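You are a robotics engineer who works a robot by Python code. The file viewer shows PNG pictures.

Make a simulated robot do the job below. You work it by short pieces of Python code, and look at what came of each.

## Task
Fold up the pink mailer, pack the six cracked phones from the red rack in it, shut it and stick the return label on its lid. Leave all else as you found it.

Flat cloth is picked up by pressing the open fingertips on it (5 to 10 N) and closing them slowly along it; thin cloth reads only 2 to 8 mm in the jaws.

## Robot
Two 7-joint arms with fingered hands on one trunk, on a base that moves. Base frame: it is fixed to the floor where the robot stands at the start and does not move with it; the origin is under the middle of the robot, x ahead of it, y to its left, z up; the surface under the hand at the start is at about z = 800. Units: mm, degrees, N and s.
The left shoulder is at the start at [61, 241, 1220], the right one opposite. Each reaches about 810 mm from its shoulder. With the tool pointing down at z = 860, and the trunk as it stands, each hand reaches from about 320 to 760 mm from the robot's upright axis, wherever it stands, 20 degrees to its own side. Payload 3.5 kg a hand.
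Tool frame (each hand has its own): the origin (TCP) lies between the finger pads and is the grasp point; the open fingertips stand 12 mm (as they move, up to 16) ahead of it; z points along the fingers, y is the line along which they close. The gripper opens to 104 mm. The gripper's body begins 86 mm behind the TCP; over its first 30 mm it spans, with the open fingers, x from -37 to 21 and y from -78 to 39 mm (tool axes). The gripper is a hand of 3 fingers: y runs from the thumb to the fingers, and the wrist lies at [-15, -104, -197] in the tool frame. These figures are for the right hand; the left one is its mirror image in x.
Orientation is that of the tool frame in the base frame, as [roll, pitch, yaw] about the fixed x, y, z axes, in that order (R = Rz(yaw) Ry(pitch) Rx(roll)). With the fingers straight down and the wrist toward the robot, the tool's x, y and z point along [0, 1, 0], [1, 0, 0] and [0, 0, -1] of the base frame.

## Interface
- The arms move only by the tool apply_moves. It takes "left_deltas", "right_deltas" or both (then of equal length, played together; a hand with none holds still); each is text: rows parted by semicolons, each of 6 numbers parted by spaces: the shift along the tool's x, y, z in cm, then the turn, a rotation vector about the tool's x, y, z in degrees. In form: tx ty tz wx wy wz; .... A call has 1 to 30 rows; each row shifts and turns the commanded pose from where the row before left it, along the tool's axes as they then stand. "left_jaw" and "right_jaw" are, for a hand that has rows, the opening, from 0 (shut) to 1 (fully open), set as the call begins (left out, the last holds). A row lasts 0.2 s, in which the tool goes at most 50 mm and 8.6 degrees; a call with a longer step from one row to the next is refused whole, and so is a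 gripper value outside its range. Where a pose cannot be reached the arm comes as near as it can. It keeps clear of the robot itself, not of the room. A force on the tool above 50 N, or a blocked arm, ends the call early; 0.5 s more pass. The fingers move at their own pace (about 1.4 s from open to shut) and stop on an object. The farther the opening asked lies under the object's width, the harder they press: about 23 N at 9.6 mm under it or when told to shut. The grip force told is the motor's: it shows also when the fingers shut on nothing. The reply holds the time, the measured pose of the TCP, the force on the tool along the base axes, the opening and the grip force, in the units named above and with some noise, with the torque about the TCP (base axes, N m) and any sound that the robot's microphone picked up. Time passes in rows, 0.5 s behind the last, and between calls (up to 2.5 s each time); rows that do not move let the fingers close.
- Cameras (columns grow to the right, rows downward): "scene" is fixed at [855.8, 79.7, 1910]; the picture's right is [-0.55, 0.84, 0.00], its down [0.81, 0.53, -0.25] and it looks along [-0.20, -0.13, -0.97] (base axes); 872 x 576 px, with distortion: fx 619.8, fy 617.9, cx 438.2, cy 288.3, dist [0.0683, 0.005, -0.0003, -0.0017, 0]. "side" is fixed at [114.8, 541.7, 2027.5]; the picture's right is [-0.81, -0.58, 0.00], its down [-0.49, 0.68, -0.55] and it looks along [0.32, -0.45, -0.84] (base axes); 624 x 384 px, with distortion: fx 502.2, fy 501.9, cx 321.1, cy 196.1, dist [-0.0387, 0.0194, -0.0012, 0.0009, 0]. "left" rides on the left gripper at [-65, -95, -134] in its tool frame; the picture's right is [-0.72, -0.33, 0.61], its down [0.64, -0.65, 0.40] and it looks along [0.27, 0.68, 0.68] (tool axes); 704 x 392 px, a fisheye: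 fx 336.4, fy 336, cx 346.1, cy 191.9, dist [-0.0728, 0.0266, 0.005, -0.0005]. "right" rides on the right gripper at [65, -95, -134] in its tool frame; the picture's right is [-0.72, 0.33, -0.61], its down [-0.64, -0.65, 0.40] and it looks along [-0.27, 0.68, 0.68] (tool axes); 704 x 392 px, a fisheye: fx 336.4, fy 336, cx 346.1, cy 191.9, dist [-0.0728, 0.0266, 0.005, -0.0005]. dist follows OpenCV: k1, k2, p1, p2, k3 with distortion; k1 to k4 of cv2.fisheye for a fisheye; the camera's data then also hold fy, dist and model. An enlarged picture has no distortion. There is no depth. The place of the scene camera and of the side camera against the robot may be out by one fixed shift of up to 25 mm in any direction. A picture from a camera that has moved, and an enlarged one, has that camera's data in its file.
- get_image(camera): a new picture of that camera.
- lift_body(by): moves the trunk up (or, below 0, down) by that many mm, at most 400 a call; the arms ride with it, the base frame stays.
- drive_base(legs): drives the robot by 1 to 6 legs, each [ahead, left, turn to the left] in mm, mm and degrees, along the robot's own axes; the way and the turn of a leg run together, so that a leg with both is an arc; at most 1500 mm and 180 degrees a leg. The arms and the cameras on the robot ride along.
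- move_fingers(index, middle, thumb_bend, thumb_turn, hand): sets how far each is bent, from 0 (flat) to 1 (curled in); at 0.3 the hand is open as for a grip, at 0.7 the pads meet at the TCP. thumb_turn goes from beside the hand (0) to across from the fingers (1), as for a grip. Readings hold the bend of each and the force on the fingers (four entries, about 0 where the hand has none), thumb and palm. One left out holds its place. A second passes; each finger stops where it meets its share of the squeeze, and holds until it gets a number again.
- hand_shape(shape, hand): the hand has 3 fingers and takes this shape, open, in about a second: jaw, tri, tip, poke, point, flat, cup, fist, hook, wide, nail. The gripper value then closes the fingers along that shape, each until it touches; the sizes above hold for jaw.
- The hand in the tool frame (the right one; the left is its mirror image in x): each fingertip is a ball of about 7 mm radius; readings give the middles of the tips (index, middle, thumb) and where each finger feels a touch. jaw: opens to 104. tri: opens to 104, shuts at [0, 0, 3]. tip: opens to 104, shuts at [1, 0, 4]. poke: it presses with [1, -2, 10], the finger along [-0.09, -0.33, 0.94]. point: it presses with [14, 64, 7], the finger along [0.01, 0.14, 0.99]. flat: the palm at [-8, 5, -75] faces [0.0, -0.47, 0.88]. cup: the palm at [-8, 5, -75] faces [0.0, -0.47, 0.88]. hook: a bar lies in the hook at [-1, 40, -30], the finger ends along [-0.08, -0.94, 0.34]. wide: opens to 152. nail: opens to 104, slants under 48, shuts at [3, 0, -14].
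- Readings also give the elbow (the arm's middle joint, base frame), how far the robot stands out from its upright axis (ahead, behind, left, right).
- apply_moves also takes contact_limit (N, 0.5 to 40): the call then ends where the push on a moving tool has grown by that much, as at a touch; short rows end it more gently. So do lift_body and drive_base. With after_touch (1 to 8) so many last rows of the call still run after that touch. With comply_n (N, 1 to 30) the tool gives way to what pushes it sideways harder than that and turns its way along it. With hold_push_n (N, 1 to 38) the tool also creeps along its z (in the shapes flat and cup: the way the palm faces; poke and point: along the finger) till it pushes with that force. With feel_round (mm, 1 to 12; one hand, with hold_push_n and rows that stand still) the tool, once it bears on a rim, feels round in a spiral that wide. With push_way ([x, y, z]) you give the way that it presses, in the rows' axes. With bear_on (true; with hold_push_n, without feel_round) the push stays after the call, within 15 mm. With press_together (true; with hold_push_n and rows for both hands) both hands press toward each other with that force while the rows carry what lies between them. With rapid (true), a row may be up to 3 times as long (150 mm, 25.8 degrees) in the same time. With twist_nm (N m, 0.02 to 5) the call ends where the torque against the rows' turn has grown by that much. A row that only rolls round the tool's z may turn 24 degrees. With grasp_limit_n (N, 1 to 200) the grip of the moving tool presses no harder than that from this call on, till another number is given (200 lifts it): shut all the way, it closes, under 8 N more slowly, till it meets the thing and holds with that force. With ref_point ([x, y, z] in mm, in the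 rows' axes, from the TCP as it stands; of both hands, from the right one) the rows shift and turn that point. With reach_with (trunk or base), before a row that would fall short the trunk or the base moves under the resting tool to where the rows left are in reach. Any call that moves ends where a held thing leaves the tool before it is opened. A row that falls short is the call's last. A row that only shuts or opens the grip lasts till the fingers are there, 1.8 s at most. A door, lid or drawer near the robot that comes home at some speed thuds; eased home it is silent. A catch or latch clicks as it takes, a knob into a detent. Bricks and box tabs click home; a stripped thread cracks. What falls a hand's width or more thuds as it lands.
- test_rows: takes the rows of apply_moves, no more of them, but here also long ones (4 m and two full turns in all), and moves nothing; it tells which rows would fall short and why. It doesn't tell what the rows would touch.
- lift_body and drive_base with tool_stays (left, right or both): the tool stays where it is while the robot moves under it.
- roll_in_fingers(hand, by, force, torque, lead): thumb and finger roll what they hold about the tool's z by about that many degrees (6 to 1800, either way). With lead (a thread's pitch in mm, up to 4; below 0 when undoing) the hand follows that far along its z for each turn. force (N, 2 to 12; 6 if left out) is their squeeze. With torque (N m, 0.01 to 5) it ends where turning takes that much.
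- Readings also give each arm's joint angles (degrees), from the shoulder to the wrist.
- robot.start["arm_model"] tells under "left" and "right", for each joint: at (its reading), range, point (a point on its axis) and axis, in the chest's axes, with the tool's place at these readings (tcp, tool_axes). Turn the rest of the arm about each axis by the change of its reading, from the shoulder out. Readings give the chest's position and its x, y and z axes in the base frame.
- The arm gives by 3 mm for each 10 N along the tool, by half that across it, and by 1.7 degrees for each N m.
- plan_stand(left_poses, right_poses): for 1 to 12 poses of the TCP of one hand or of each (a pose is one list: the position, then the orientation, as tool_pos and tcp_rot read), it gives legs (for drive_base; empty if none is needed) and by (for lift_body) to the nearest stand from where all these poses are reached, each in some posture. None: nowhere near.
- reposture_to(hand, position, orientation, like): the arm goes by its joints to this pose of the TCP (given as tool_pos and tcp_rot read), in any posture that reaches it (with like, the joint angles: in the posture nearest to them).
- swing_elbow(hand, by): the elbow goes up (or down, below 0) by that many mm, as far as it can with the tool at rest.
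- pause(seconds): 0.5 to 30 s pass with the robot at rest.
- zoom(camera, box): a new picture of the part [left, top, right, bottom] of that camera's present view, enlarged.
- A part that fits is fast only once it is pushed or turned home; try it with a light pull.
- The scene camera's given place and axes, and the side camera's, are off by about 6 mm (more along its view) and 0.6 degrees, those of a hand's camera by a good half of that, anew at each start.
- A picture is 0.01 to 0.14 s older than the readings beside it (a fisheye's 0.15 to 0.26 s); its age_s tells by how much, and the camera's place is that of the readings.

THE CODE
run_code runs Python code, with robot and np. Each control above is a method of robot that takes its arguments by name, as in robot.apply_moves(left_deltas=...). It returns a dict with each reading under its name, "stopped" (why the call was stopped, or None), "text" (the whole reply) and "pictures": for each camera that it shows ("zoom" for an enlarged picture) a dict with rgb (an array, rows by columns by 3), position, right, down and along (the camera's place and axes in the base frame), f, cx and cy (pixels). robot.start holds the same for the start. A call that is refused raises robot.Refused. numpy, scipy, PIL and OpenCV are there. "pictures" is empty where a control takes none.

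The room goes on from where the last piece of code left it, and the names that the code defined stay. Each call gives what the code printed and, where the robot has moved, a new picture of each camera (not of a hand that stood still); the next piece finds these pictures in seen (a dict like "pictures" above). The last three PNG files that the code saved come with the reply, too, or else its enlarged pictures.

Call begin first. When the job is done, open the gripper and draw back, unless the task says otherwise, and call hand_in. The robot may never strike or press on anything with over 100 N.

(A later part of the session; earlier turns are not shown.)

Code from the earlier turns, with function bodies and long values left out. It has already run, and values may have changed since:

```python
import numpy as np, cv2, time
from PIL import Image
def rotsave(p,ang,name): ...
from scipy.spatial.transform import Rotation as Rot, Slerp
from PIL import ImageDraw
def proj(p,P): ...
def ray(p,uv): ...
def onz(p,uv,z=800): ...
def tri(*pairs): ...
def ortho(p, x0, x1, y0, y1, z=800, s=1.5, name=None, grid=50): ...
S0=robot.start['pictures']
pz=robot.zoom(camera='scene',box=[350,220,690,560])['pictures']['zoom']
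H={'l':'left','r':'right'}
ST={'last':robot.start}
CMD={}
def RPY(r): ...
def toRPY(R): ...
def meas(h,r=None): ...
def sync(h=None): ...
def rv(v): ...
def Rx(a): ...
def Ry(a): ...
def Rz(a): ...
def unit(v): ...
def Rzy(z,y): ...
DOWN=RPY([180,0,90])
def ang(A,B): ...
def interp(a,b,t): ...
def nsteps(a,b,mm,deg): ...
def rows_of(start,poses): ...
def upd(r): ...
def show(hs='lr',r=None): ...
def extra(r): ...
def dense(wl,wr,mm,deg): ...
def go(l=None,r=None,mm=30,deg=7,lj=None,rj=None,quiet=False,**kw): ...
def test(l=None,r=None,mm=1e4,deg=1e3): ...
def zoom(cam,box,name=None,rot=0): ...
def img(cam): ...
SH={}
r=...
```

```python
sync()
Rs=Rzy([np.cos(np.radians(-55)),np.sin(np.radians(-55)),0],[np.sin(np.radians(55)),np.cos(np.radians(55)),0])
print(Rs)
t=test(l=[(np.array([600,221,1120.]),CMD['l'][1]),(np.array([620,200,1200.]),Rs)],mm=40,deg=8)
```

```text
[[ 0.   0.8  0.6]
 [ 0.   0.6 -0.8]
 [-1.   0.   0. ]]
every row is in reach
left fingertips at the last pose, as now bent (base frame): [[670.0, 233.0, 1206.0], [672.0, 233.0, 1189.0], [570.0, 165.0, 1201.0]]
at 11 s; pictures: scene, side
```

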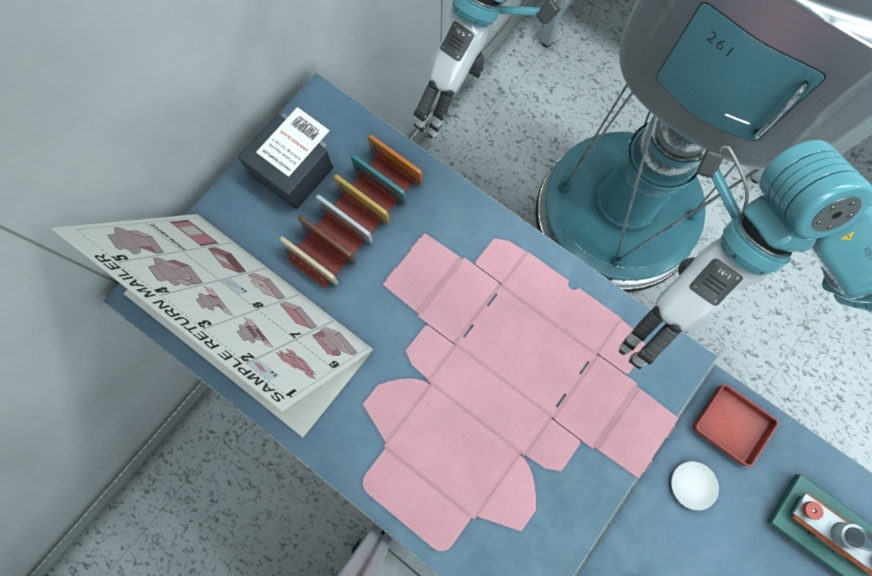

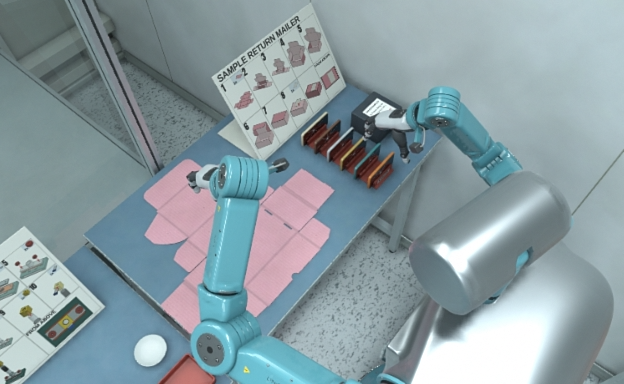

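```python
P0=np.array([660,150,1220.])
v=unit(P0-S0['scene']['position'])
zz=np.array([np.cos(np.radians(-55)),np.sin(np.radians(-55)),0]); zz=unit(zz-v*(zz@v))
Rs=np.stack([v,np.cross(zz,v),zz],1)
go(l=[(np.array([600,221,1120.]),CMD['l'][1]),(P0,Rs)],mm=40,deg=8)
def plane(p,O,ex,ey,a0,a1,b0,b1,s=2.5,grid=20):
    # picture: right = ex, down = ey
    A,B=np.meshgrid(np.arange(a0,a1,1/s),np.arange(b0,b1,1/s))
    P=O+A.ravel()[:,None]*ex+B.ravel()[:,None]*ey
    uv=proj(p,P).astype(np.float32)
    im=cv2.remap(p['rgb'],uv[:,0].reshape(A.shape),uv[:,1].reshape(A.shape),cv2.INTER_CUBIC)
    I=Image.fromarray(im); d=ImageDraw.Draw(I,'RGBA')
    if grid:
        for a in range(int(np.ceil(a0/grid))*grid,int(a1),grid):
            d.line([((a-a0)*s,0),((a-a0)*s,I.height)],fill=(255,255,0,60)); d.text(((a-a0)*s+1,1),str(a),fill=(255,255,0,255))
        for b in range(int(np.ceil(b0/grid))*grid,int(b1),grid):
            d.line([(0,(b-b0)*s),(I.width,(b-b0)*s)],fill=(255,255,0,60)); d.text((1,(b-b0)*s),str(b),fill=(255,255,0,255))
    return I
def tile(ims,n,name):
    w=max(i.width for i in ims); h=max(i.height for i in ims); T=Image.new('RGB',(w*n,h*((len(ims)+n-1)//n)))
    for k,i in enumerate(ims): T.paste(i,(w*(k%n),h*(k//n)))
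    T.save(name)
def profile(lbl):
    p,R=meas('l'); c=proj(S0['scene'],p+R@[0,0,-60])[0]
    z=zoom('scene',[c[0]-165,c[1]-130,c[0]+165,c[1]+130])
    I=plane(z,p,R[:,1],R[:,2],-140,120,-220,40,s=2)
    d=ImageDraw.Draw(I)
    for t in ST['last']['left_fingertips']: d.ellipse([(t[1]+140-7)*2,(t[2]+220-7)*2,(t[1]+140+7)*2,(t[2]+220+7)*2],outline=(255,0,0))
    d.text((200,20),lbl,fill=(255,0,0)); print(lbl,ST['last']['left_fingertips'],ST['last']['left_gripper_width'],ST['last']['left_bend']); return I
def jaw(h,v,n=2,**kw):
    a={H[h]+'_deltas':'; '.join(['0 0 0 0 0 0']*n),H[h]+'_jaw':v}; a.update(kw); r=upd(robot.apply_moves(**a)); return r
def shape(h,s): return upd(robot.hand_shape(shape=s,hand=H[h]))
ims=[]
ims.append(profile('jaw open')); jaw('l',0); ims.append(profile('jaw shut'))
shape('l','nail'); jaw('l',0.45); ims.append(profile('nail .45')); jaw('l',0.2); ims.append(profile('nail .2')); jaw('l',0); ims.append(profile('nail 0'))
shape('l','tip'); jaw('l',0); ims.append(profile('tip 0'))
tile(ims,3,'a.png'); ims=[]
for s in ['poke','point','flat','hook','wide','fist']:
    shape('l',s); ims.append(profile(s))
tile(ims,3,'b.png')
```

```text
["left joints allow a turn about the tool's z of: [360.0, -130.0]"]
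l p [ 660.   151.7 1219.6] rpy [-143.1   73.4  160.4] F [ 0.9 -0.3 -0.1] w 96.4 gf 0.1 dcmd [ 0.   1.7 -0.4] 0.4 ff [0.0, 0.1, 0.0, 0.0, 0.0, 0.0] q [ 65  11 -35 100  13 -73 119]
jaw open [[-6.3, 56.3, 3.8], [11.7, 59.0, 3.8], [-0.1, -59.8, 0.9]] 96.4 [0.31, 0.3, 0.37, 0.98]
jaw shut [[-6.1, 50.6, 4.6], [11.0, 3.3, 4.0], [-1.4, -2.8, 3.3]] 18.4 [0.37, 0.71, 0.74, 1.0]
nail .45 [[-0.8, 29.7, -14.1], [8.7, -4.1, -48.0], [-1.0, -30.6, -13.9]] 47.1 [0.61, 0.93, 0.39, 1.0]
nail .2 [[-2.2, 16.5, -14.0], [8.7, -4.1, -48.0], [-2.1, -18.1, -15.4]] 20.2 [0.72, 0.93, 0.5, 1.0]
nail 0 [[-4.1, 3.0, -13.1], [8.7, -4.5, -48.9], [-2.7, -7.6, -14.5]] 0.0 [0.77, 0.94, 0.5, 1.0]
tip 0 [[-0.9, 46.0, 6.0], [8.8, -4.2, -47.7], [-0.8, -12.9, 2.9]] 57.1 [0.37, 0.93, 0.65, 1.0]
poke [[-0.2, 6.1, 4.8], [8.7, -3.1, -41.4], [-11.6, 0.9, -38.8]] 0.0 [0.66, 0.89, 1.0, 0.94]
point [[-13.9, 63.4, -1.3], [9.7, -8.3, -52.1], [-18.5, 33.5, -27.8]] 0.0 [0.28, 0.96, 1.0, 0.64]
flat [[-11.0, 94.1, -21.5], [11.2, 98.6, -11.2], [-40.5, 55.8, -47.0]] 95.8 [0.02, 0.06, 0.33, 0.22]
hook [[-8.4, 36.2, -14.4], [9.9, 39.1, -8.8], [-47.0, 50.5, -42.2]] 39.9 [0.55, 0.5, 0.74, 0.18]
wide [[-5.9, 79.4, -12.6], [11.7, 76.2, -10.9], [-9.2, -75.6, -8.5]] 127.5 [0.17, 0.2, 0.0, 0.77]
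fist [[-4.9, -6.4, -53.2], [9.3, -7.8, -51.7], [-21.6, 20.9, -19.6]] 0.0 [0.97, 0.96, 0.89, 0.63]
at 43 s; pictures: scene, left, side, a.png, b.png
```

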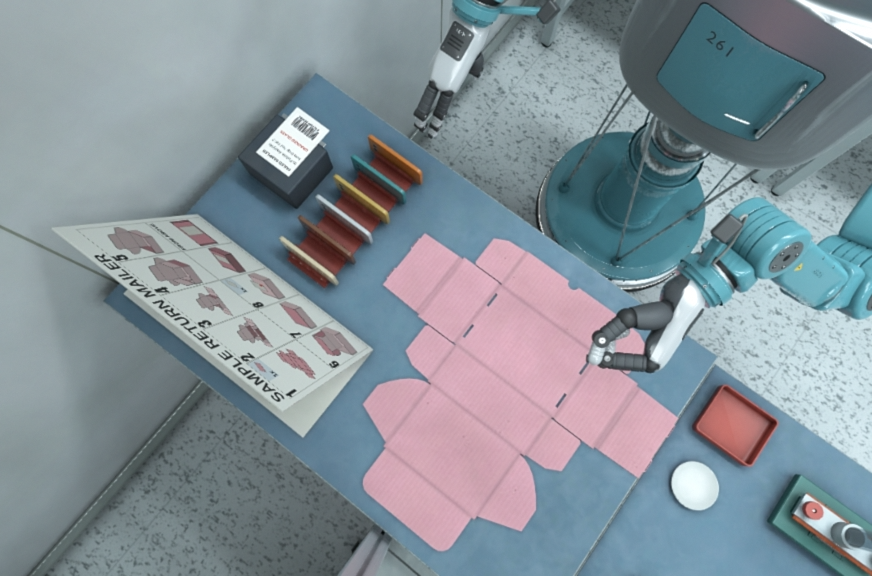

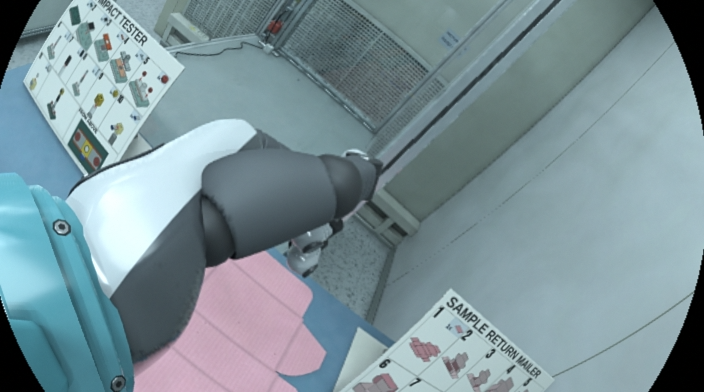

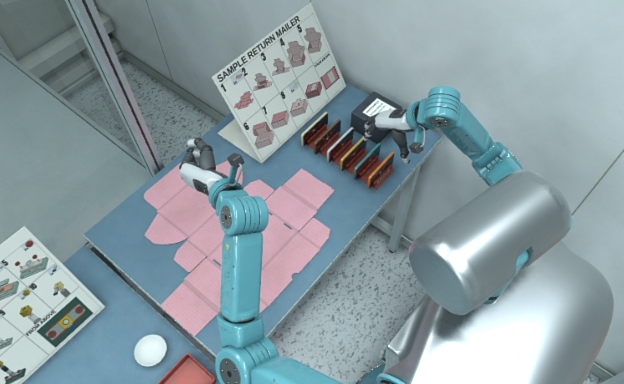

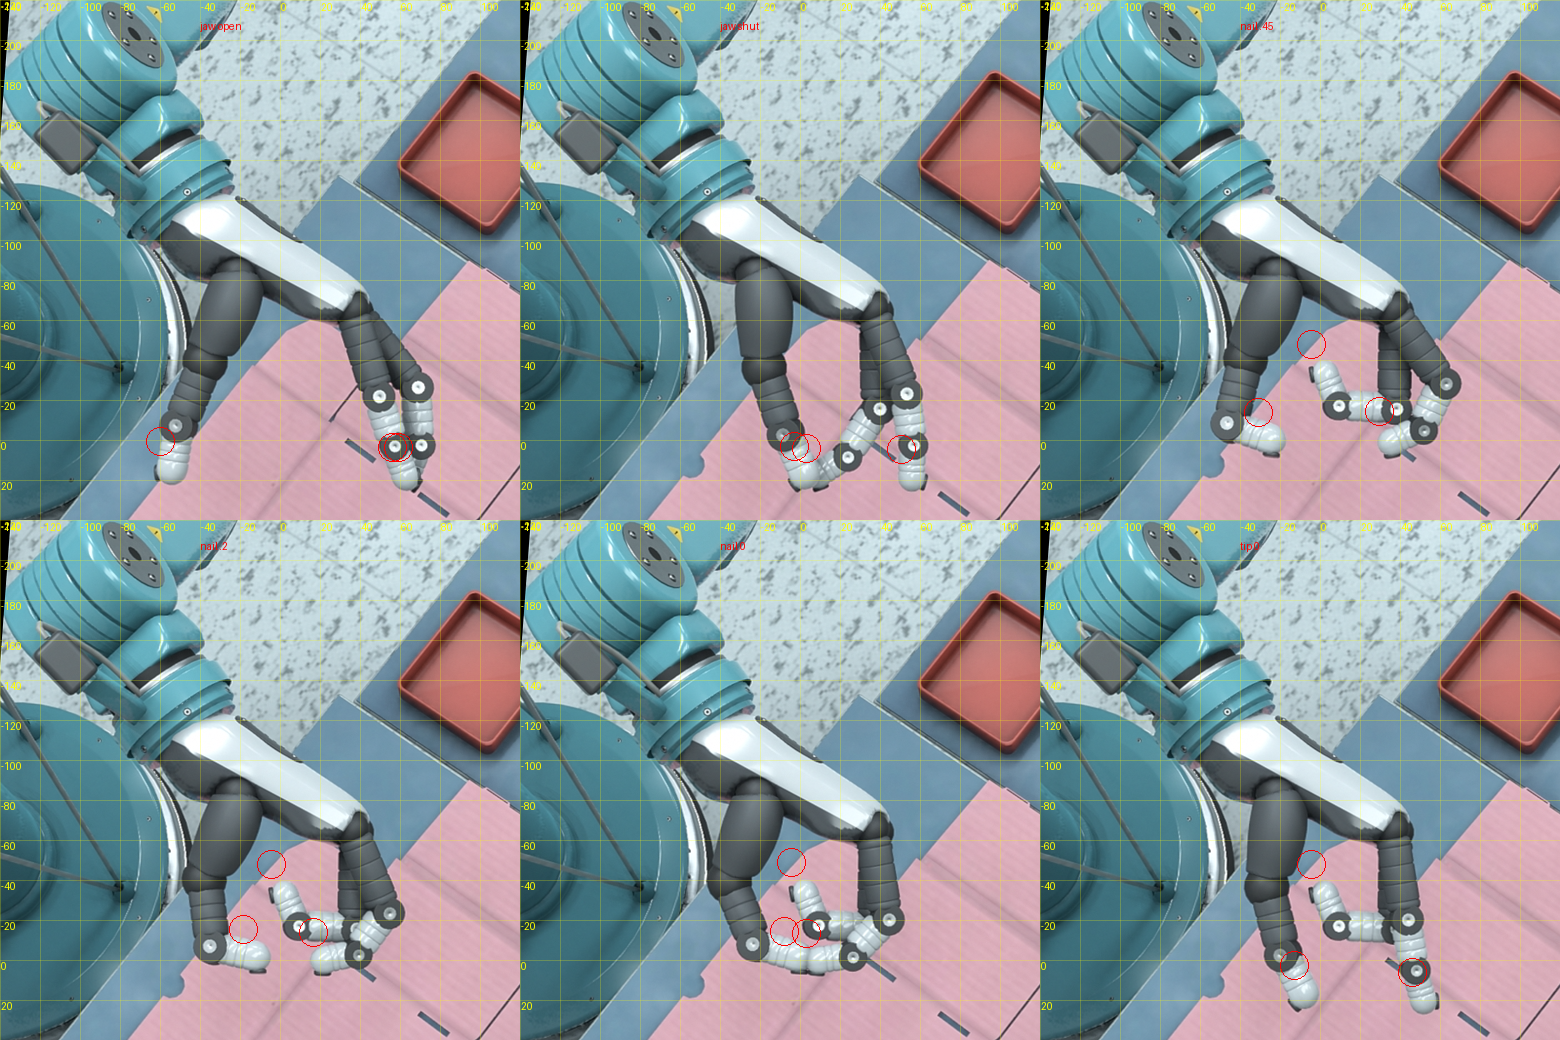

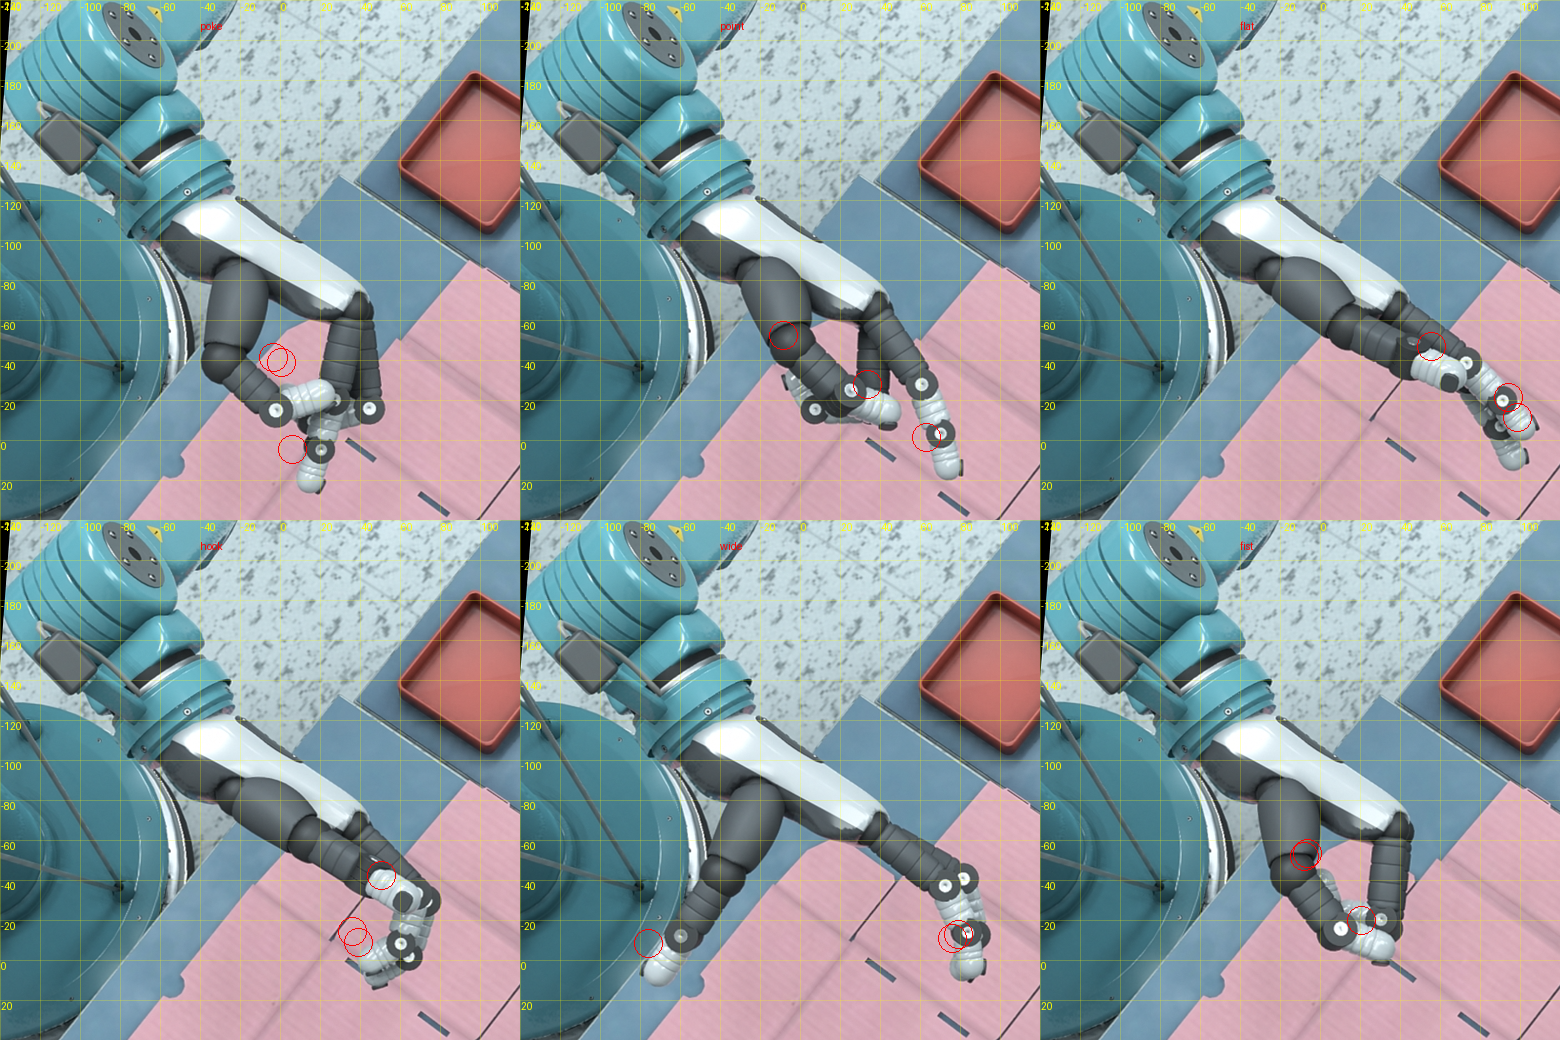

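```python
shape('l','jaw'); r=jaw('l',0,n=1); print(r['text'])
r=jaw('l',0,n=8); print(r['left_fingertips'],r['left_bend'],r['left_finger forces'],r['left_gripper_force'],extra(r))
ims=[profile('jaw shut')]
r=jaw('r',0,n=1); print(r['right_fingertips'],r['right_bend'],r['right_finger forces'],r['right_gripper_force'],extra(r))
r=jaw('r',1,n=1)
shape('l','tip'); r=jaw('l',0,n=10); ims.append(profile('tip shut')); tile(ims,2,'a.png')
```

```text
clock: 49.3
left_tool_pos: [660.1, 151.3, 1219.4]
left_tcp_rot: [-143.2, 73.3, 160.5]
left_force: [-0.3, -0.3, -1.2]
left_mean force: [-0.04, -0.06, -0.01]
left_torque: [-0.04, -0.01, -0.01]
left_gripper_width: 21.0
left_gripper_force: 0.0
left_shape: jaw
left_bend: [0.32, 0.71, 0.74, 1.0]
left_finger forces: [0.0, 0.0, 0.1, 0.0, 0.0, 0.0]
left_fingertips: [[-6.0, 56.3, 3.8], [10.7, 2.7, 3.6], [0.2, -5.3, 3.1]]
left_joint angles: [64.6, 11.2, -34.9, 99.5, 12.9, -72.7, 118.9]
left_elbow: [345.0, 426.2, 1082.0]
right_tool_pos: [412.2, -172.3, 1065.0]
right_tcp_rot: [180.0, 0.0, 86.0]
right_force: [0.0, -0.1, -0.3]
right_mean force: [-0.06, 0.1, -0.03]
right_torque: [-0.01, 0.02, 0.01]
right_gripper_width: 103.6
right_gripper_force: 0.1
right_shape: jaw
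right_bend: [0.3, 0.3, 0.3, 0.97]
right_finger forces: [0.1, 0.0, 0.0, 0.0, 0.1, 0.1]
right_fingertips: [[6.2, 57.5, 3.1], [-10.8, 59.0, 4.5], [0.0, -58.8, 1.9]]
right_joint angles: [38.3, 42.9, -2.7, 132.9, 47.4, -113.9, 32.3]
right_elbow: [170.6, -293.9, 1045.1]
left joints allow a turn about the tool's z of: [360.0, -130.0]
trunk travel left (down, up): [-317.0, 437.0]
robot x, y, heading: [-1.5, 165.7, -3.8]
stands out: [717.0, 240.0, 349.0, 521.0]
chest position: [41.5, 160.7, 1223.0]
chest axes: [[0.9909, -0.0701, -0.1147], [0.0706, 0.9975, 0.0], [0.1144, -0.0081, 0.9934]]
[[-5.1, 40.3, 3.6], [10.7, 2.7, 3.6], [-1.3, -3.8, 2.9]] [0.45, 0.71, 0.73, 1.0] [0.1, 0.0, 0.0, 0.0, 0.0, 0.0] 0.1 ["left joints allow a turn about the tool's z of: [360.0, -130.0]"]
jaw shut [[-5.1, 40.3, 3.6], [10.7, 2.7, 3.6], [-1.3, -3.8, 2.9]] 13.0 [0.45, 0.71, 0.73, 1.0]
[[5.8, 3.3, 3.6], [-11.4, 3.3, 3.4], [-0.2, -6.4, 2.9]] [0.7, 0.71, 0.7, 1.0] [0.0, 0.0, 0.0, 0.0, 0.1, 0.0] 22.8 ["right joints allow a turn about the tool's z of: [120.0, -220.0]"]
tip shut [[-3.8, -9.5, -1.7], [8.9, -3.4, -52.7], [5.5, 4.8, -1.8]] 0.0 [0.75, 0.97, 0.72, 1.0]
at 64 s; pictures: scene, side, a.png
```

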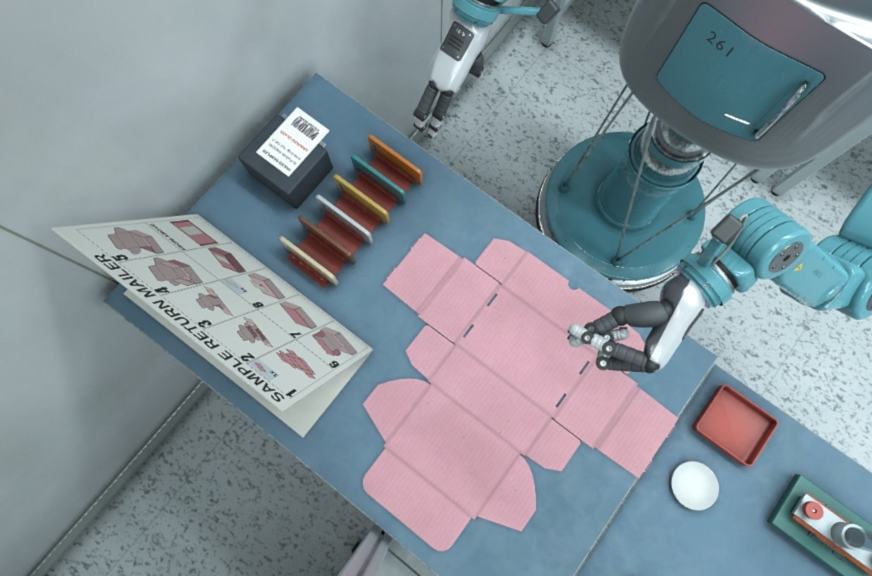

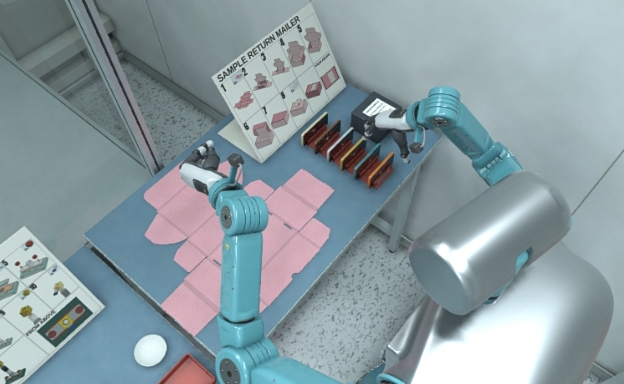

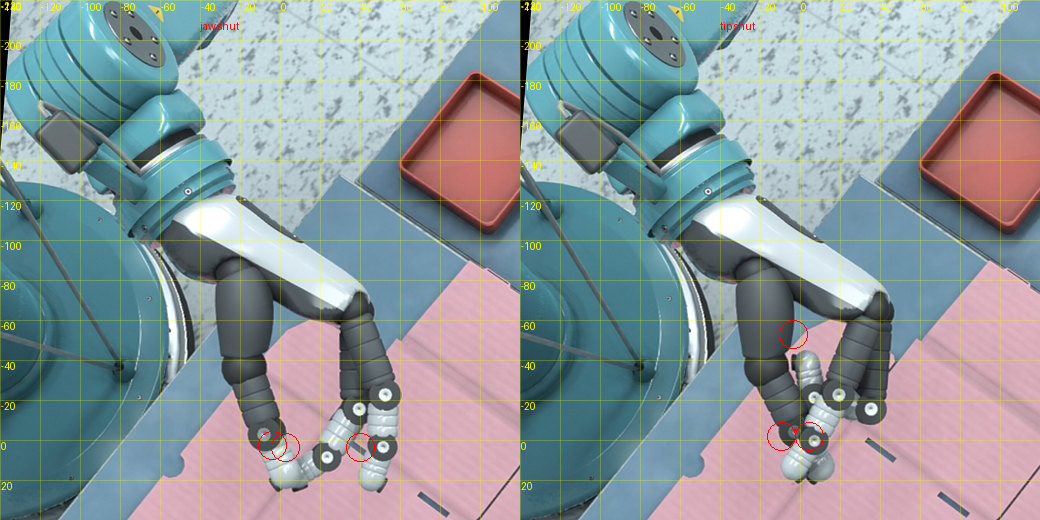

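```python
shape('l','jaw')
def D(yaw=0,pitch=0,roll=0):
    # yaw about base z; pitch>0: fingers point ahead; roll about the hand's heading
    return Rz(yaw)@Rx(roll)@Ry(-pitch)@DOWN
def P(x,y,z,R=None): return (np.array([x,y,z],float),DOWN if R is None else R)
VIEWS=[]
def grab(h):
    robot.pause(seconds=0.5)
    p=img(H[h]); c=proj(p,[[660,130,802]])[0]
    pts=proj(p,[[460,30,802],[460,240,802],[560,410,802],[700,410,802],[550,-150,802],[680,-150,802],[985,20,802],[985,200,802]])
    pts[:,0]=pts[:,0].clip(0,704); pts[:,1]=pts[:,1].clip(0,392)
    x0,y0=pts.min(0); x1,y1=pts.max(0)
    z=zoom(H[h],[x0,y0,x1,y1]); VIEWS.append((h,p,z)); return p
go(l=P(540,300,1050,D(0)),r=P(500,-120,1050,D(0)),mm=40,deg=8); grab('l'); grab('r')
r=jaw('l',0,n=1); print(r['left_fingertips'],r['left_bend']); jaw('l',1,n=1)
go(l=P(560,340,960,D(-20)),r=P(540,-80,960,D(20)),mm=40,deg=8); grab('l'); grab('r')
go(l=P(600,280,1050,D(25,10)),r=P(580,-40,1050,D(-10,10)),mm=40,deg=8); grab('l'); grab('r')
go(l=P(680,360,1000,D(-45,-10)),r=P(640,-80,1000,D(45,-10)),mm=40,deg=8); grab('l'); grab('r')
tile([Image.fromarray(v[2]['rgb']).resize((400,400)) for v in VIEWS],4,'a.png')
```

```text
["left joints allow a turn about the tool's z of: [160.0, -140.0]", "right joints allow a turn about the tool's z of: [140.0, -190.0]"]
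l p [ 539.5  301.1 1049.7] rpy [179.9   0.1  89.8] F [ 0.5 -0.3  0.6] w 102.4 gf 0.1 dcmd [-0.5  1.1 -0.3] 0.2 ff [0.0, 0.1, 0.1, 0.0, 0.0, 0.1] q [ 72  38 -54 113  44 -99  60]
r p [ 500.6 -119.2 1049.7] rpy [-179.9    0.    89.9] F [-0.6 -0.1  0.2] w 101.6 gf 0.0 dcmd [ 0.6  0.8 -0.3] 0.1 ff [0.0, 0.0, 0.0, 0.0, 0.0, 0.0] q [  54   40  -27  116   43 -101   34]
[[-5.8, 49.5, 3.5], [10.9, 4.0, 4.1], [0.0, -3.8, 3.0]] [0.37, 0.71, 0.74, 1.0]
["left joints allow a turn about the tool's z of: [130.0, -170.0]", "right joints allow a turn about the tool's z of: [70.0, -110.0]"]
l p [559.5 341.9 959.4] rpy [179.7  -0.1  70.1] F [-0.1  0.2  0.5] w 95.4 gf 0.0 dcmd [-0.5  1.9 -0.6] 0.3 ff [0.0, 0.0, 0.0, 0.1, 0.0, 0.1] q [ 62  48 -56 106  49 -71  35]
r p [540.4 -79.6 959.3] rpy [179.9  -0.1 110.2] F [-0.1  0.7  0.1] w 101.6 gf 0.0 dcmd [ 0.4  0.4 -0.7] 0.2 ff [0.0, 0.1, 0.1, 0.1, 0.1, 0.1] q [ 48  35 -33 102  46 -80  12]
["left joints allow a turn about the tool's z of: [160.0, -90.0]", "right joints allow a turn about the tool's z of: [30.0, -140.0]"]
l p [ 600.1  281.2 1050.1] rpy [169.7   0.  114.9] F [-0.4  0.6  0.2] w 95.4 gf 0.1 dcmd [0.1 1.2 0.1] 0.3 ff [0.1, 0.0, 0.0, 0.1, 0.0, 0.0] q [  74   22  -59   98   20 -109   76]
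r p [ 579.7  -40.9 1050. ] rpy [170.    0.   80.2] F [0.7 0.3 0.8] w 101.6 gf 0.0 dcmd [-0.3 -0.9  0. ] 0.2 ff [0.0, 0.1, 0.0, 0.0, 0.0, 0.0] q [ 59  22 -37 104  18 -98  43]
["left joints allow a turn about the tool's z of: [10.0, -100.0]", "right joints allow a turn about the tool's z of: [110.0, -10.0]"]
l p [ 680.6  360.3 1000.3] rpy [-170.1    0.1   44.8] F [ 0.4 -0.1  0.6] w 95.4 gf 0.0 dcmd [0.6 0.3 0.3] 0.2 ff [0.1, 0.1, 0.0, 0.1, 0.0, 0.0] q [ 84  22 -52  40  70 -77 -30]
r p [639.4 -80.  999.7] rpy [-170.1    0.1  134.9] F [ 0.6  0.1 -0.9] w 101.6 gf 0.1 dcmd [-0.6  0.  -0.3] 0.2 ff [0.1, 0.0, 0.1, 0.1, 0.0, 0.0] q [ 80  15 -37  43  57 -84 -35]
at 90 s; pictures: scene, right, left, side, a.png
```

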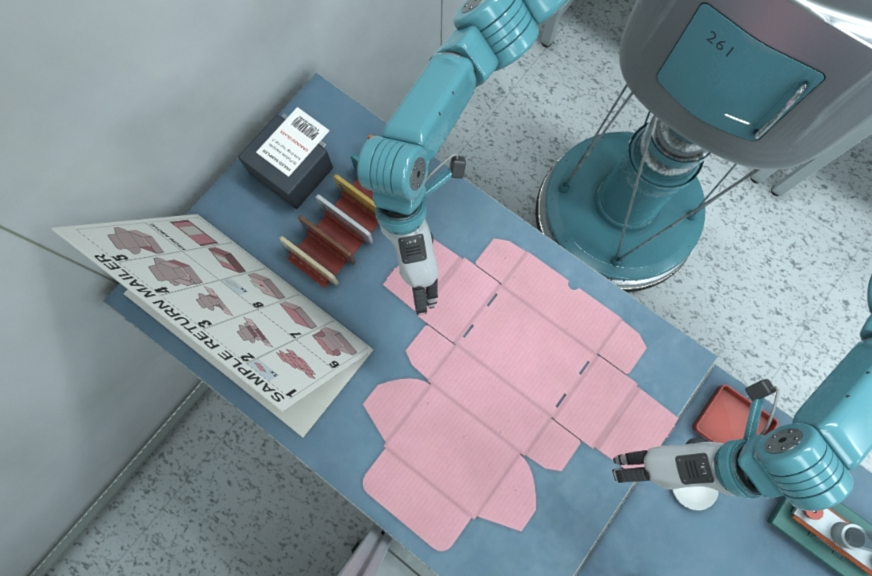

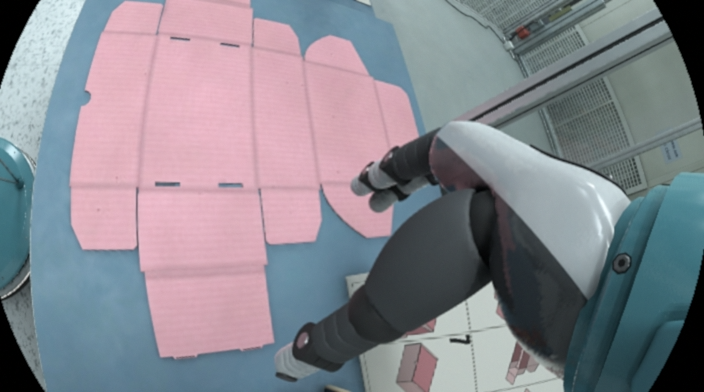

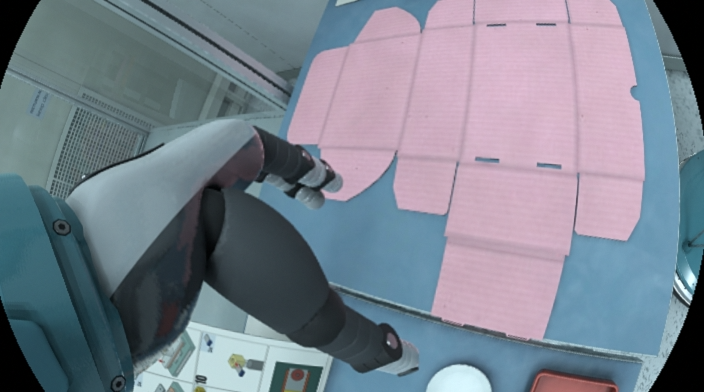

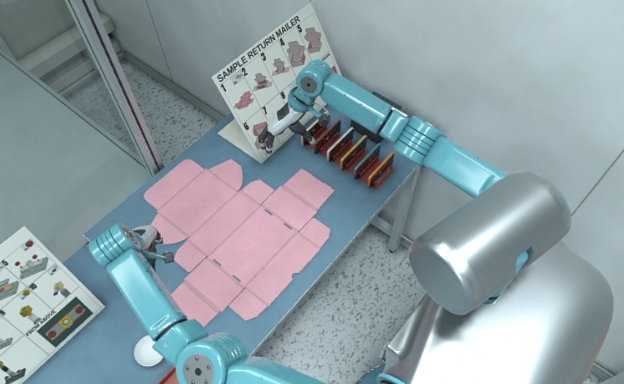

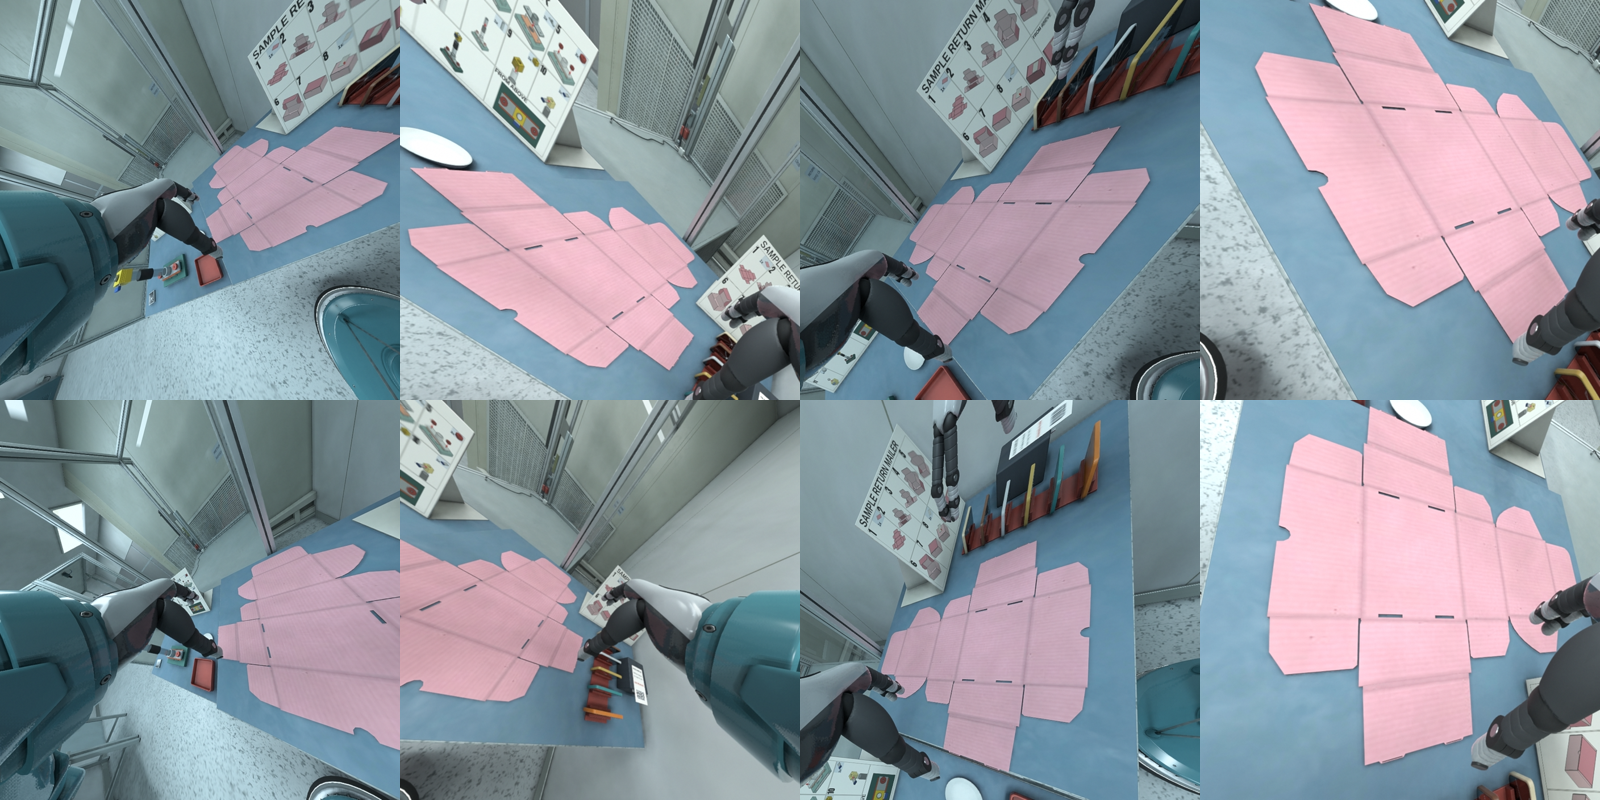

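```python
from scipy.optimize import least_squares
def pinkness(im):
    f=im.astype(np.float32)+1; return np.clip(((f[...,0]-f[...,1])/(f[...,0]+f[...,1])+0.10)/0.2,0,1)
zs=zoom('scene',[350,220,690,560]); zd=zoom('side',[130,140,350,345])
s=3
REF=pinkness(ortho(zs,420,1020,-200,450,z=802,s=s))
FE=[(600,223),(673,217),(584,20),(658,14),(485,133),(508,297),(482,-41),(545,-156),(671,-164),(750,-60),(775,278),(895,270),(870,-70),(790,208),(775,8),(568,235),(550,15),(710,222),(692,5),(920,192),(905,3),(712,305),(685,-77),(573,314),(546,-68)]
def patch(O,x,y,h): 
    i=int(round((1020-x)*s)); j=int(round((450-y)*s)); return O[i-h*s:i+h*s,j-h*s:j+h*s]
ALL=[(h,z) for h,p,z in VIEWS]+[('scene',zs),('side',zd),('l',S0['left']),('r',S0['right'])]
OBS=[]
for vi,(h,z) in enumerate(ALL):
    O=pinkness(ortho(z,420,1020,-200,450,z=802,s=s)); n=0
    for fi,(x,y) in enumerate(FE):
        T=patch(REF,x,y,16); W=patch(O,x-6,y+10,36)
        if W.shape!=(72*s,72*s): continue
        m=cv2.matchTemplate(W,T,cv2.TM_CCOEFF_NORMED); _,mx,_,loc=cv2.minMaxLoc(m)
        if mx<0.85: continue
        X=x-6-(loc[1]/s-20); Y=y+10-(loc[0]/s-20)
        uv=proj(z,[[X,Y,802]])[0]
        if not(8<uv[0]<z['rgb'].shape[1]-8 and 8<uv[1]<z['rgb'].shape[0]-8): continue
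        OBS.append((vi,fi,uv)); n+=1
    print(vi,h,n,end='; ')
def adj(p,d):
    A=np.stack([p['right'],p['down'],p['along']],1); U,_,Vt=np.linalg.svd(A); A=U@Vt
    q=dict(p); q['position']=p['position']+A@d[:3]; B=A@rv(d[3:6]); q['right'],q['down'],q['along']=B.T; return q
names=['l','r','scene','side']
def resid(v):
    C={n:v[6*i:6*i+6] for i,n in enumerate(names)}; zz=v[24]; F=v[25:].reshape(-1,2); out=[]
    cams=[adj(z,C[h]) for h,z in ALL]
    for vi,fi,uv in OBS:
        o,w=ray(cams[vi],uv); d=np.array([*F[fi],zz])-o; e=d-w*(d@w); out+=list(e/0.6)
    for n in 'lr': out+=list(C[n][:3]/3)+list(C[n][3:]/0.4)
    for n in names[2:]: out+=list(C[n][:3]/20)+list(C[n][3:]/0.6)
    out+=list((F-np.array(FE)-[-6,10]).ravel()/50)
    return np.array(out)
v0=np.concatenate([np.zeros(24),[802],(np.array(FE)+[-6,10]).ravel()])
sol=least_squares(resid,v0,loss='soft_l1'); v=sol.x
CAL={n:v[6*i:6*i+6] for i,n in enumerate(names)}; FW=v[25:].reshape(-1,2)
with np.printoptions(precision=2): print(CAL,v[24]); e=np.linalg.norm(resid(v)[:3*len(OBS)].reshape(-1,3),axis=1)*0.6; print(np.percentile(e,[50,75,90,99])); print(FW[:5])
```

```text
0 l 19; 1 r 19; 2 l 19; 3 r 18; 4 l 14; 5 r 17; 6 l 19; 7 r 21; 8 scene 25; 9 side 18; 10 l 15; 11 r 10; {'l': array([ 1.72,  1.51,  4.4 , -0.11,  0.13,  0.44]), 'r': array([-2.7 , -0.51,  4.16,  0.15, -0.1 ,  0.1 ]), 'scene': array([ 15.39, -11.38,   1.16,  -0.5 ,  -0.03,  -0.42]), 'side': array([15.6 , 26.85,  2.85,  0.36, -0.03,  0.09])} 798.0962589432283
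[ 0.55  0.88  1.53 14.82]
[[586.81 234.87]
 [659.91 229.41]
 [572.64  31.05]
 [646.94  25.48]
 [473.03 143.45]]
at 92 s; pictures: 098_zoom.png, 099_zoom.png
```

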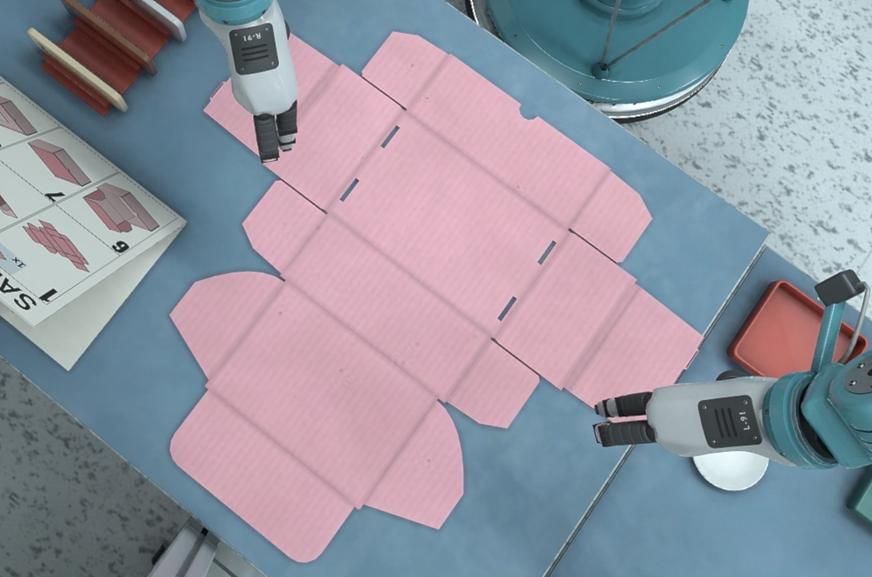

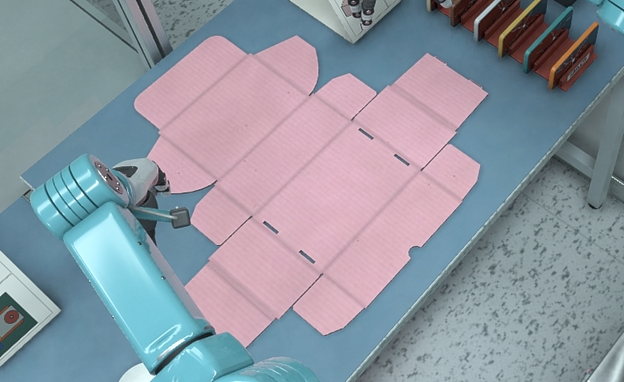

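```python
def tips(h,r=None):
    r=r or ST['last']; p,R=meas(h,r); return np.array(r[H[h]+'_fingertips'])@R.T+p
def pause(t=0.6): return upd(robot.pause(seconds=t))
def mf(h): return np.array(ST['last'].get(H[h]+'_mean force',ST['last'][H[h]+'_force']))
go(l=P(500,380,1000,D(-20)),r=P(480,-95,950,D(10)),mm=40,deg=8)
shape('r','poke')
go(r=P(480,-95,825,D(10)))
r=go(r=P(480,-95,795,D(10)),mm=2,contact_limit=3); print(r['text'])
pause(); print(tips('r'),mf('r'),meas('r')[0])
```

```text
["left joints allow a turn about the tool's z of: [200.0, -130.0]", "right joints allow a turn about the tool's z of: [50.0, -200.0]"]
l p [ 500.8  380.2 1000.7] rpy [179.6   0.3  69.7] F [ 1.   0.  -0.5] w 95.4 gf 0.1 dcmd [0.8 0.2 0.7] 0.6 ff [0.0, 0.0, 0.0, 0.0, 0.1, 0.0] q [ 56  60 -47 122  55 -75  37]
r p [481.6 -95.5 949.2] rpy [179.9  -0.1  99.8] F [-0.1 -0.1 -0.6] w 101.6 gf 0.0 dcmd [ 1.6 -0.5 -0.8] 0.2 ff [0.1, 0.0, 0.0, 0.0, 0.0, 0.1] q [ 37  41 -28 118  39 -85  27]
["right joints allow a turn about the tool's z of: [190.0, -180.0]"]
r p [479.6 -96.5 824.5] rpy [-180.    -0.1   99.9] F [ 0.5 -0.9 -0.1] w 0.2 gf 0.0 dcmd [-0.4 -1.5 -0.5] 0.1 ff [0.0, 0.0, 0.0, 0.0, 0.1, 0.0] q [ 26  38 -33 106  28 -66  24]
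["right joints allow a turn about the tool's z of: [190.0, -180.0]", "stopped in row 10 (right hand): the force on the tool changed by as much as was asked; the commanded pose now lies on the row's line, as far along as the tool got"]
STOPPED stopped in row 10 (right hand): the force on the tool changed by as much as was asked; the commanded pose now lies on the row's line, as far along as the tool got
r p [479.8 -95.  810.7] rpy [-180.    -0.1   99.9] F [0.3 0.4 1.7] w 0.2 gf 0.1 dcmd [-0.2  0.  15.7] 0.1 ff [0.9, 0.1, 0.0, 0.1, 0.0, 0.1] q [ 25  37 -33 104  27 -64  24]
clock: 101.8
left_tool_pos: [500.5, 380.6, 1000.8]
left_tcp_rot: [179.8, 0.2, 69.7]
left_force: [-0.9, -0.2, 1.0]
left_torque: [0.01, -0.02, -0.03]
left_gripper_width: 95.4
left_gripper_force: 0.1
left_shape: jaw
left_bend: [0.3, 0.3, 0.35, 0.97]
left_finger forces: [0.0, 0.1, 0.1, 0.0, 0.1, 0.0]
left_fingertips: [[-6.1, 57.9, 2.7], [10.1, 58.5, 4.4], [0.3, -59.1, 0.7]]
left_joint angles: [56.3, 60.3, -46.7, 122.0, 55.7, -75.1, 36.4]
left_elbow: [236.2, 640.6, 1127.9]
right_tool_pos: [479.8, -95.0, 810.7]
right_tcp_rot: [-180.0, -0.1, 99.9]
right_force: [0.3, 0.4, 1.7]
right_torque: [-0.01, 0.0, -0.03]
right_gripper_width: 0.2
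right_gripper_force: 0.1
right_shape: poke
right_bend: [0.71, 0.93, 1.0, 1.0]
right_finger forces: [0.9, 0.1, 0.0, 0.1, 0.0, 0.1]
right_fingertips: [[2.5, -0.7, 3.0], [-9.1, -4.0, -46.4], [6.1, -2.8, -41.1]]
right_touch: [[4.3, 4.3, 11.0], -, -]
right_joint angles: [24.8, 37.4, -33.2, 104.5, 27.4, -63.5, 23.7]
right_elbow: [132.5, -259.7, 991.0]
right joints allow a turn about the tool's z of: [190.0, -180.0]
trunk travel left (down, up): [-318.0, 437.0]
robot x, y, heading: [-1.5, 165.7, -3.8]
stands out: [562.0, 240.0, 567.0, 488.0]
chest position: [42.0, 161.9, 1224.0]
chest axes: [[0.991, -0.0701, -0.1137], [0.0706, 0.9975, 0.0], [0.1135, -0.008, 0.9935]]
stopped in row 10 (right hand): the force on the tool changed by as much as was asked; the commanded pose now lies on the row's line, as far along as the tool got
[[ 479.7  -91.5  807.9]
 [ 477.5 -104.9  857. ]
 [ 476.1  -89.7  851.7]] [-0.2 -0.1 -0.2] [479.9 -95.2 810.6]
at 103 s; pictures: scene, right, left, side
```

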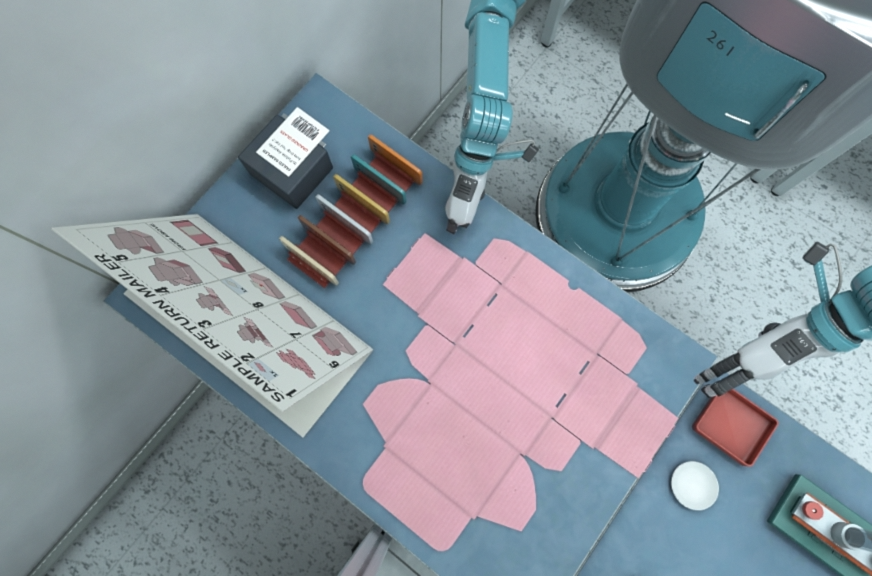

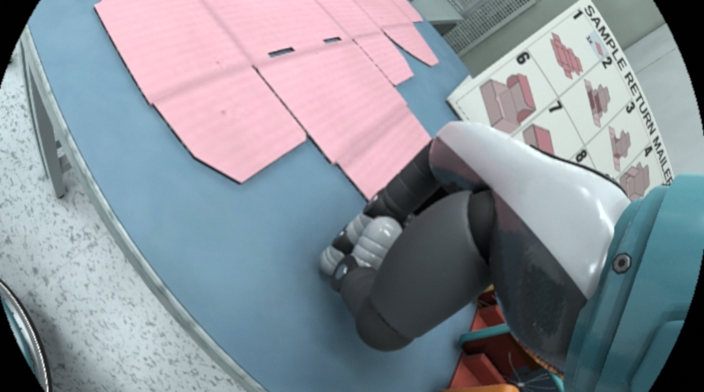

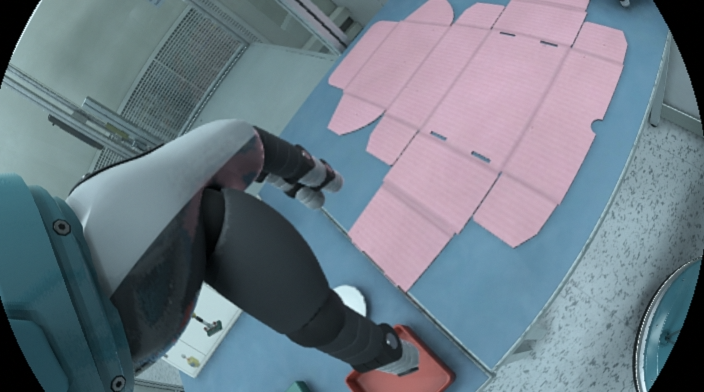

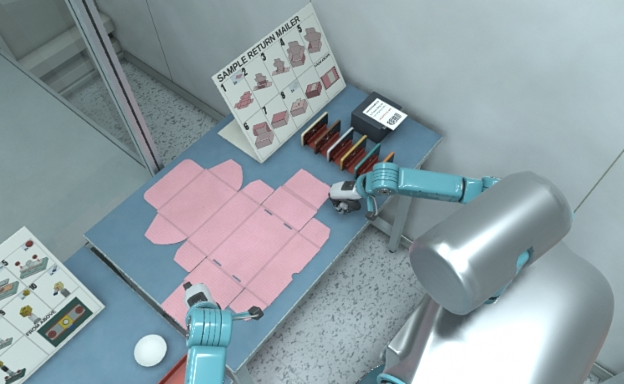

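```python
def extra(r):
    keys=('clock','left_','right_','trunk travel','robot x','stands out','chest ','left joints allow','right joints allow','stopped in')
    return [l for l in r['text'].split('\n') if not l.startswith(keys) and l.strip()]
def touch(h,r=None):
    r=r or ST['last']; t=r.get(H[h]+'_touch'); p,R=meas(h,r)
    if not t: return None
    out=[]
    for x in t:
        try: out.append(np.round(R@np.array(x,float)+p,1))
        except Exception: out.append(None)
    return out
zoom('right',[170,90,330,220],'a.png')
go(r=P(480,-95,812,D(10)),quiet=True); go(r=P(480,-95,809.5,D(10)),mm=0.5); print(touch('r'),tips('r')[0])
go(r=[P(480,-95,830,D(10)),P(600,60,830,D(10)),P(600,60,818,D(10))],quiet=True)
for z in [814,813,812,811]:
    go(r=P(600,60,z,D(10)),mm=1,quiet=True); pause(); print(z,meas('r')[0],mf('r'),ST['last']['right_finger forces'][0],touch('r'),tips('r')[0])
go(r=P(600,60,850,D(10)),quiet=True)
```

```text
r p [481.3 -94.8 810.3] rpy [-180.    -0.1   99.9] F [ 1.6 -0.2  1.1] w 0.2 gf 0.0 dcmd [1.3 0.2 0.8] 0.1 ff [1.4, 0.0, 0.0, 0.0, 0.0, 0.1] q [ 25  37 -33 104  27 -63  24]
[array([482.6, -89.1, 800.5]), None, None] [480.2 -92.9 807.8]
814 [600.2  60.9 813.6] [ 0.1 -0.3 -0. ] 0.2 None [599.9  62.8 810.5]
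813 [600.3  60.8 813.5] [ 0.8 -0.1  1.8] 2.0 [array([603.6,  66.4, 802.2]), None, None] [600.   62.7 810.4]
812 [601.   59.2 813.4] [0.3 0.1 2.2] 2.6 [array([603.2,  64.6, 803. ]), None, None] [599.7  60.7 810.6]
811 [601.3  59.1 812.9] [-0.6 -1.3  6.1] 5.7 [array([603.5,  64.3, 802.4]), None, None] [600.1  61.2 809.8]
at 116 s; pictures: scene, right, side, a.png
```

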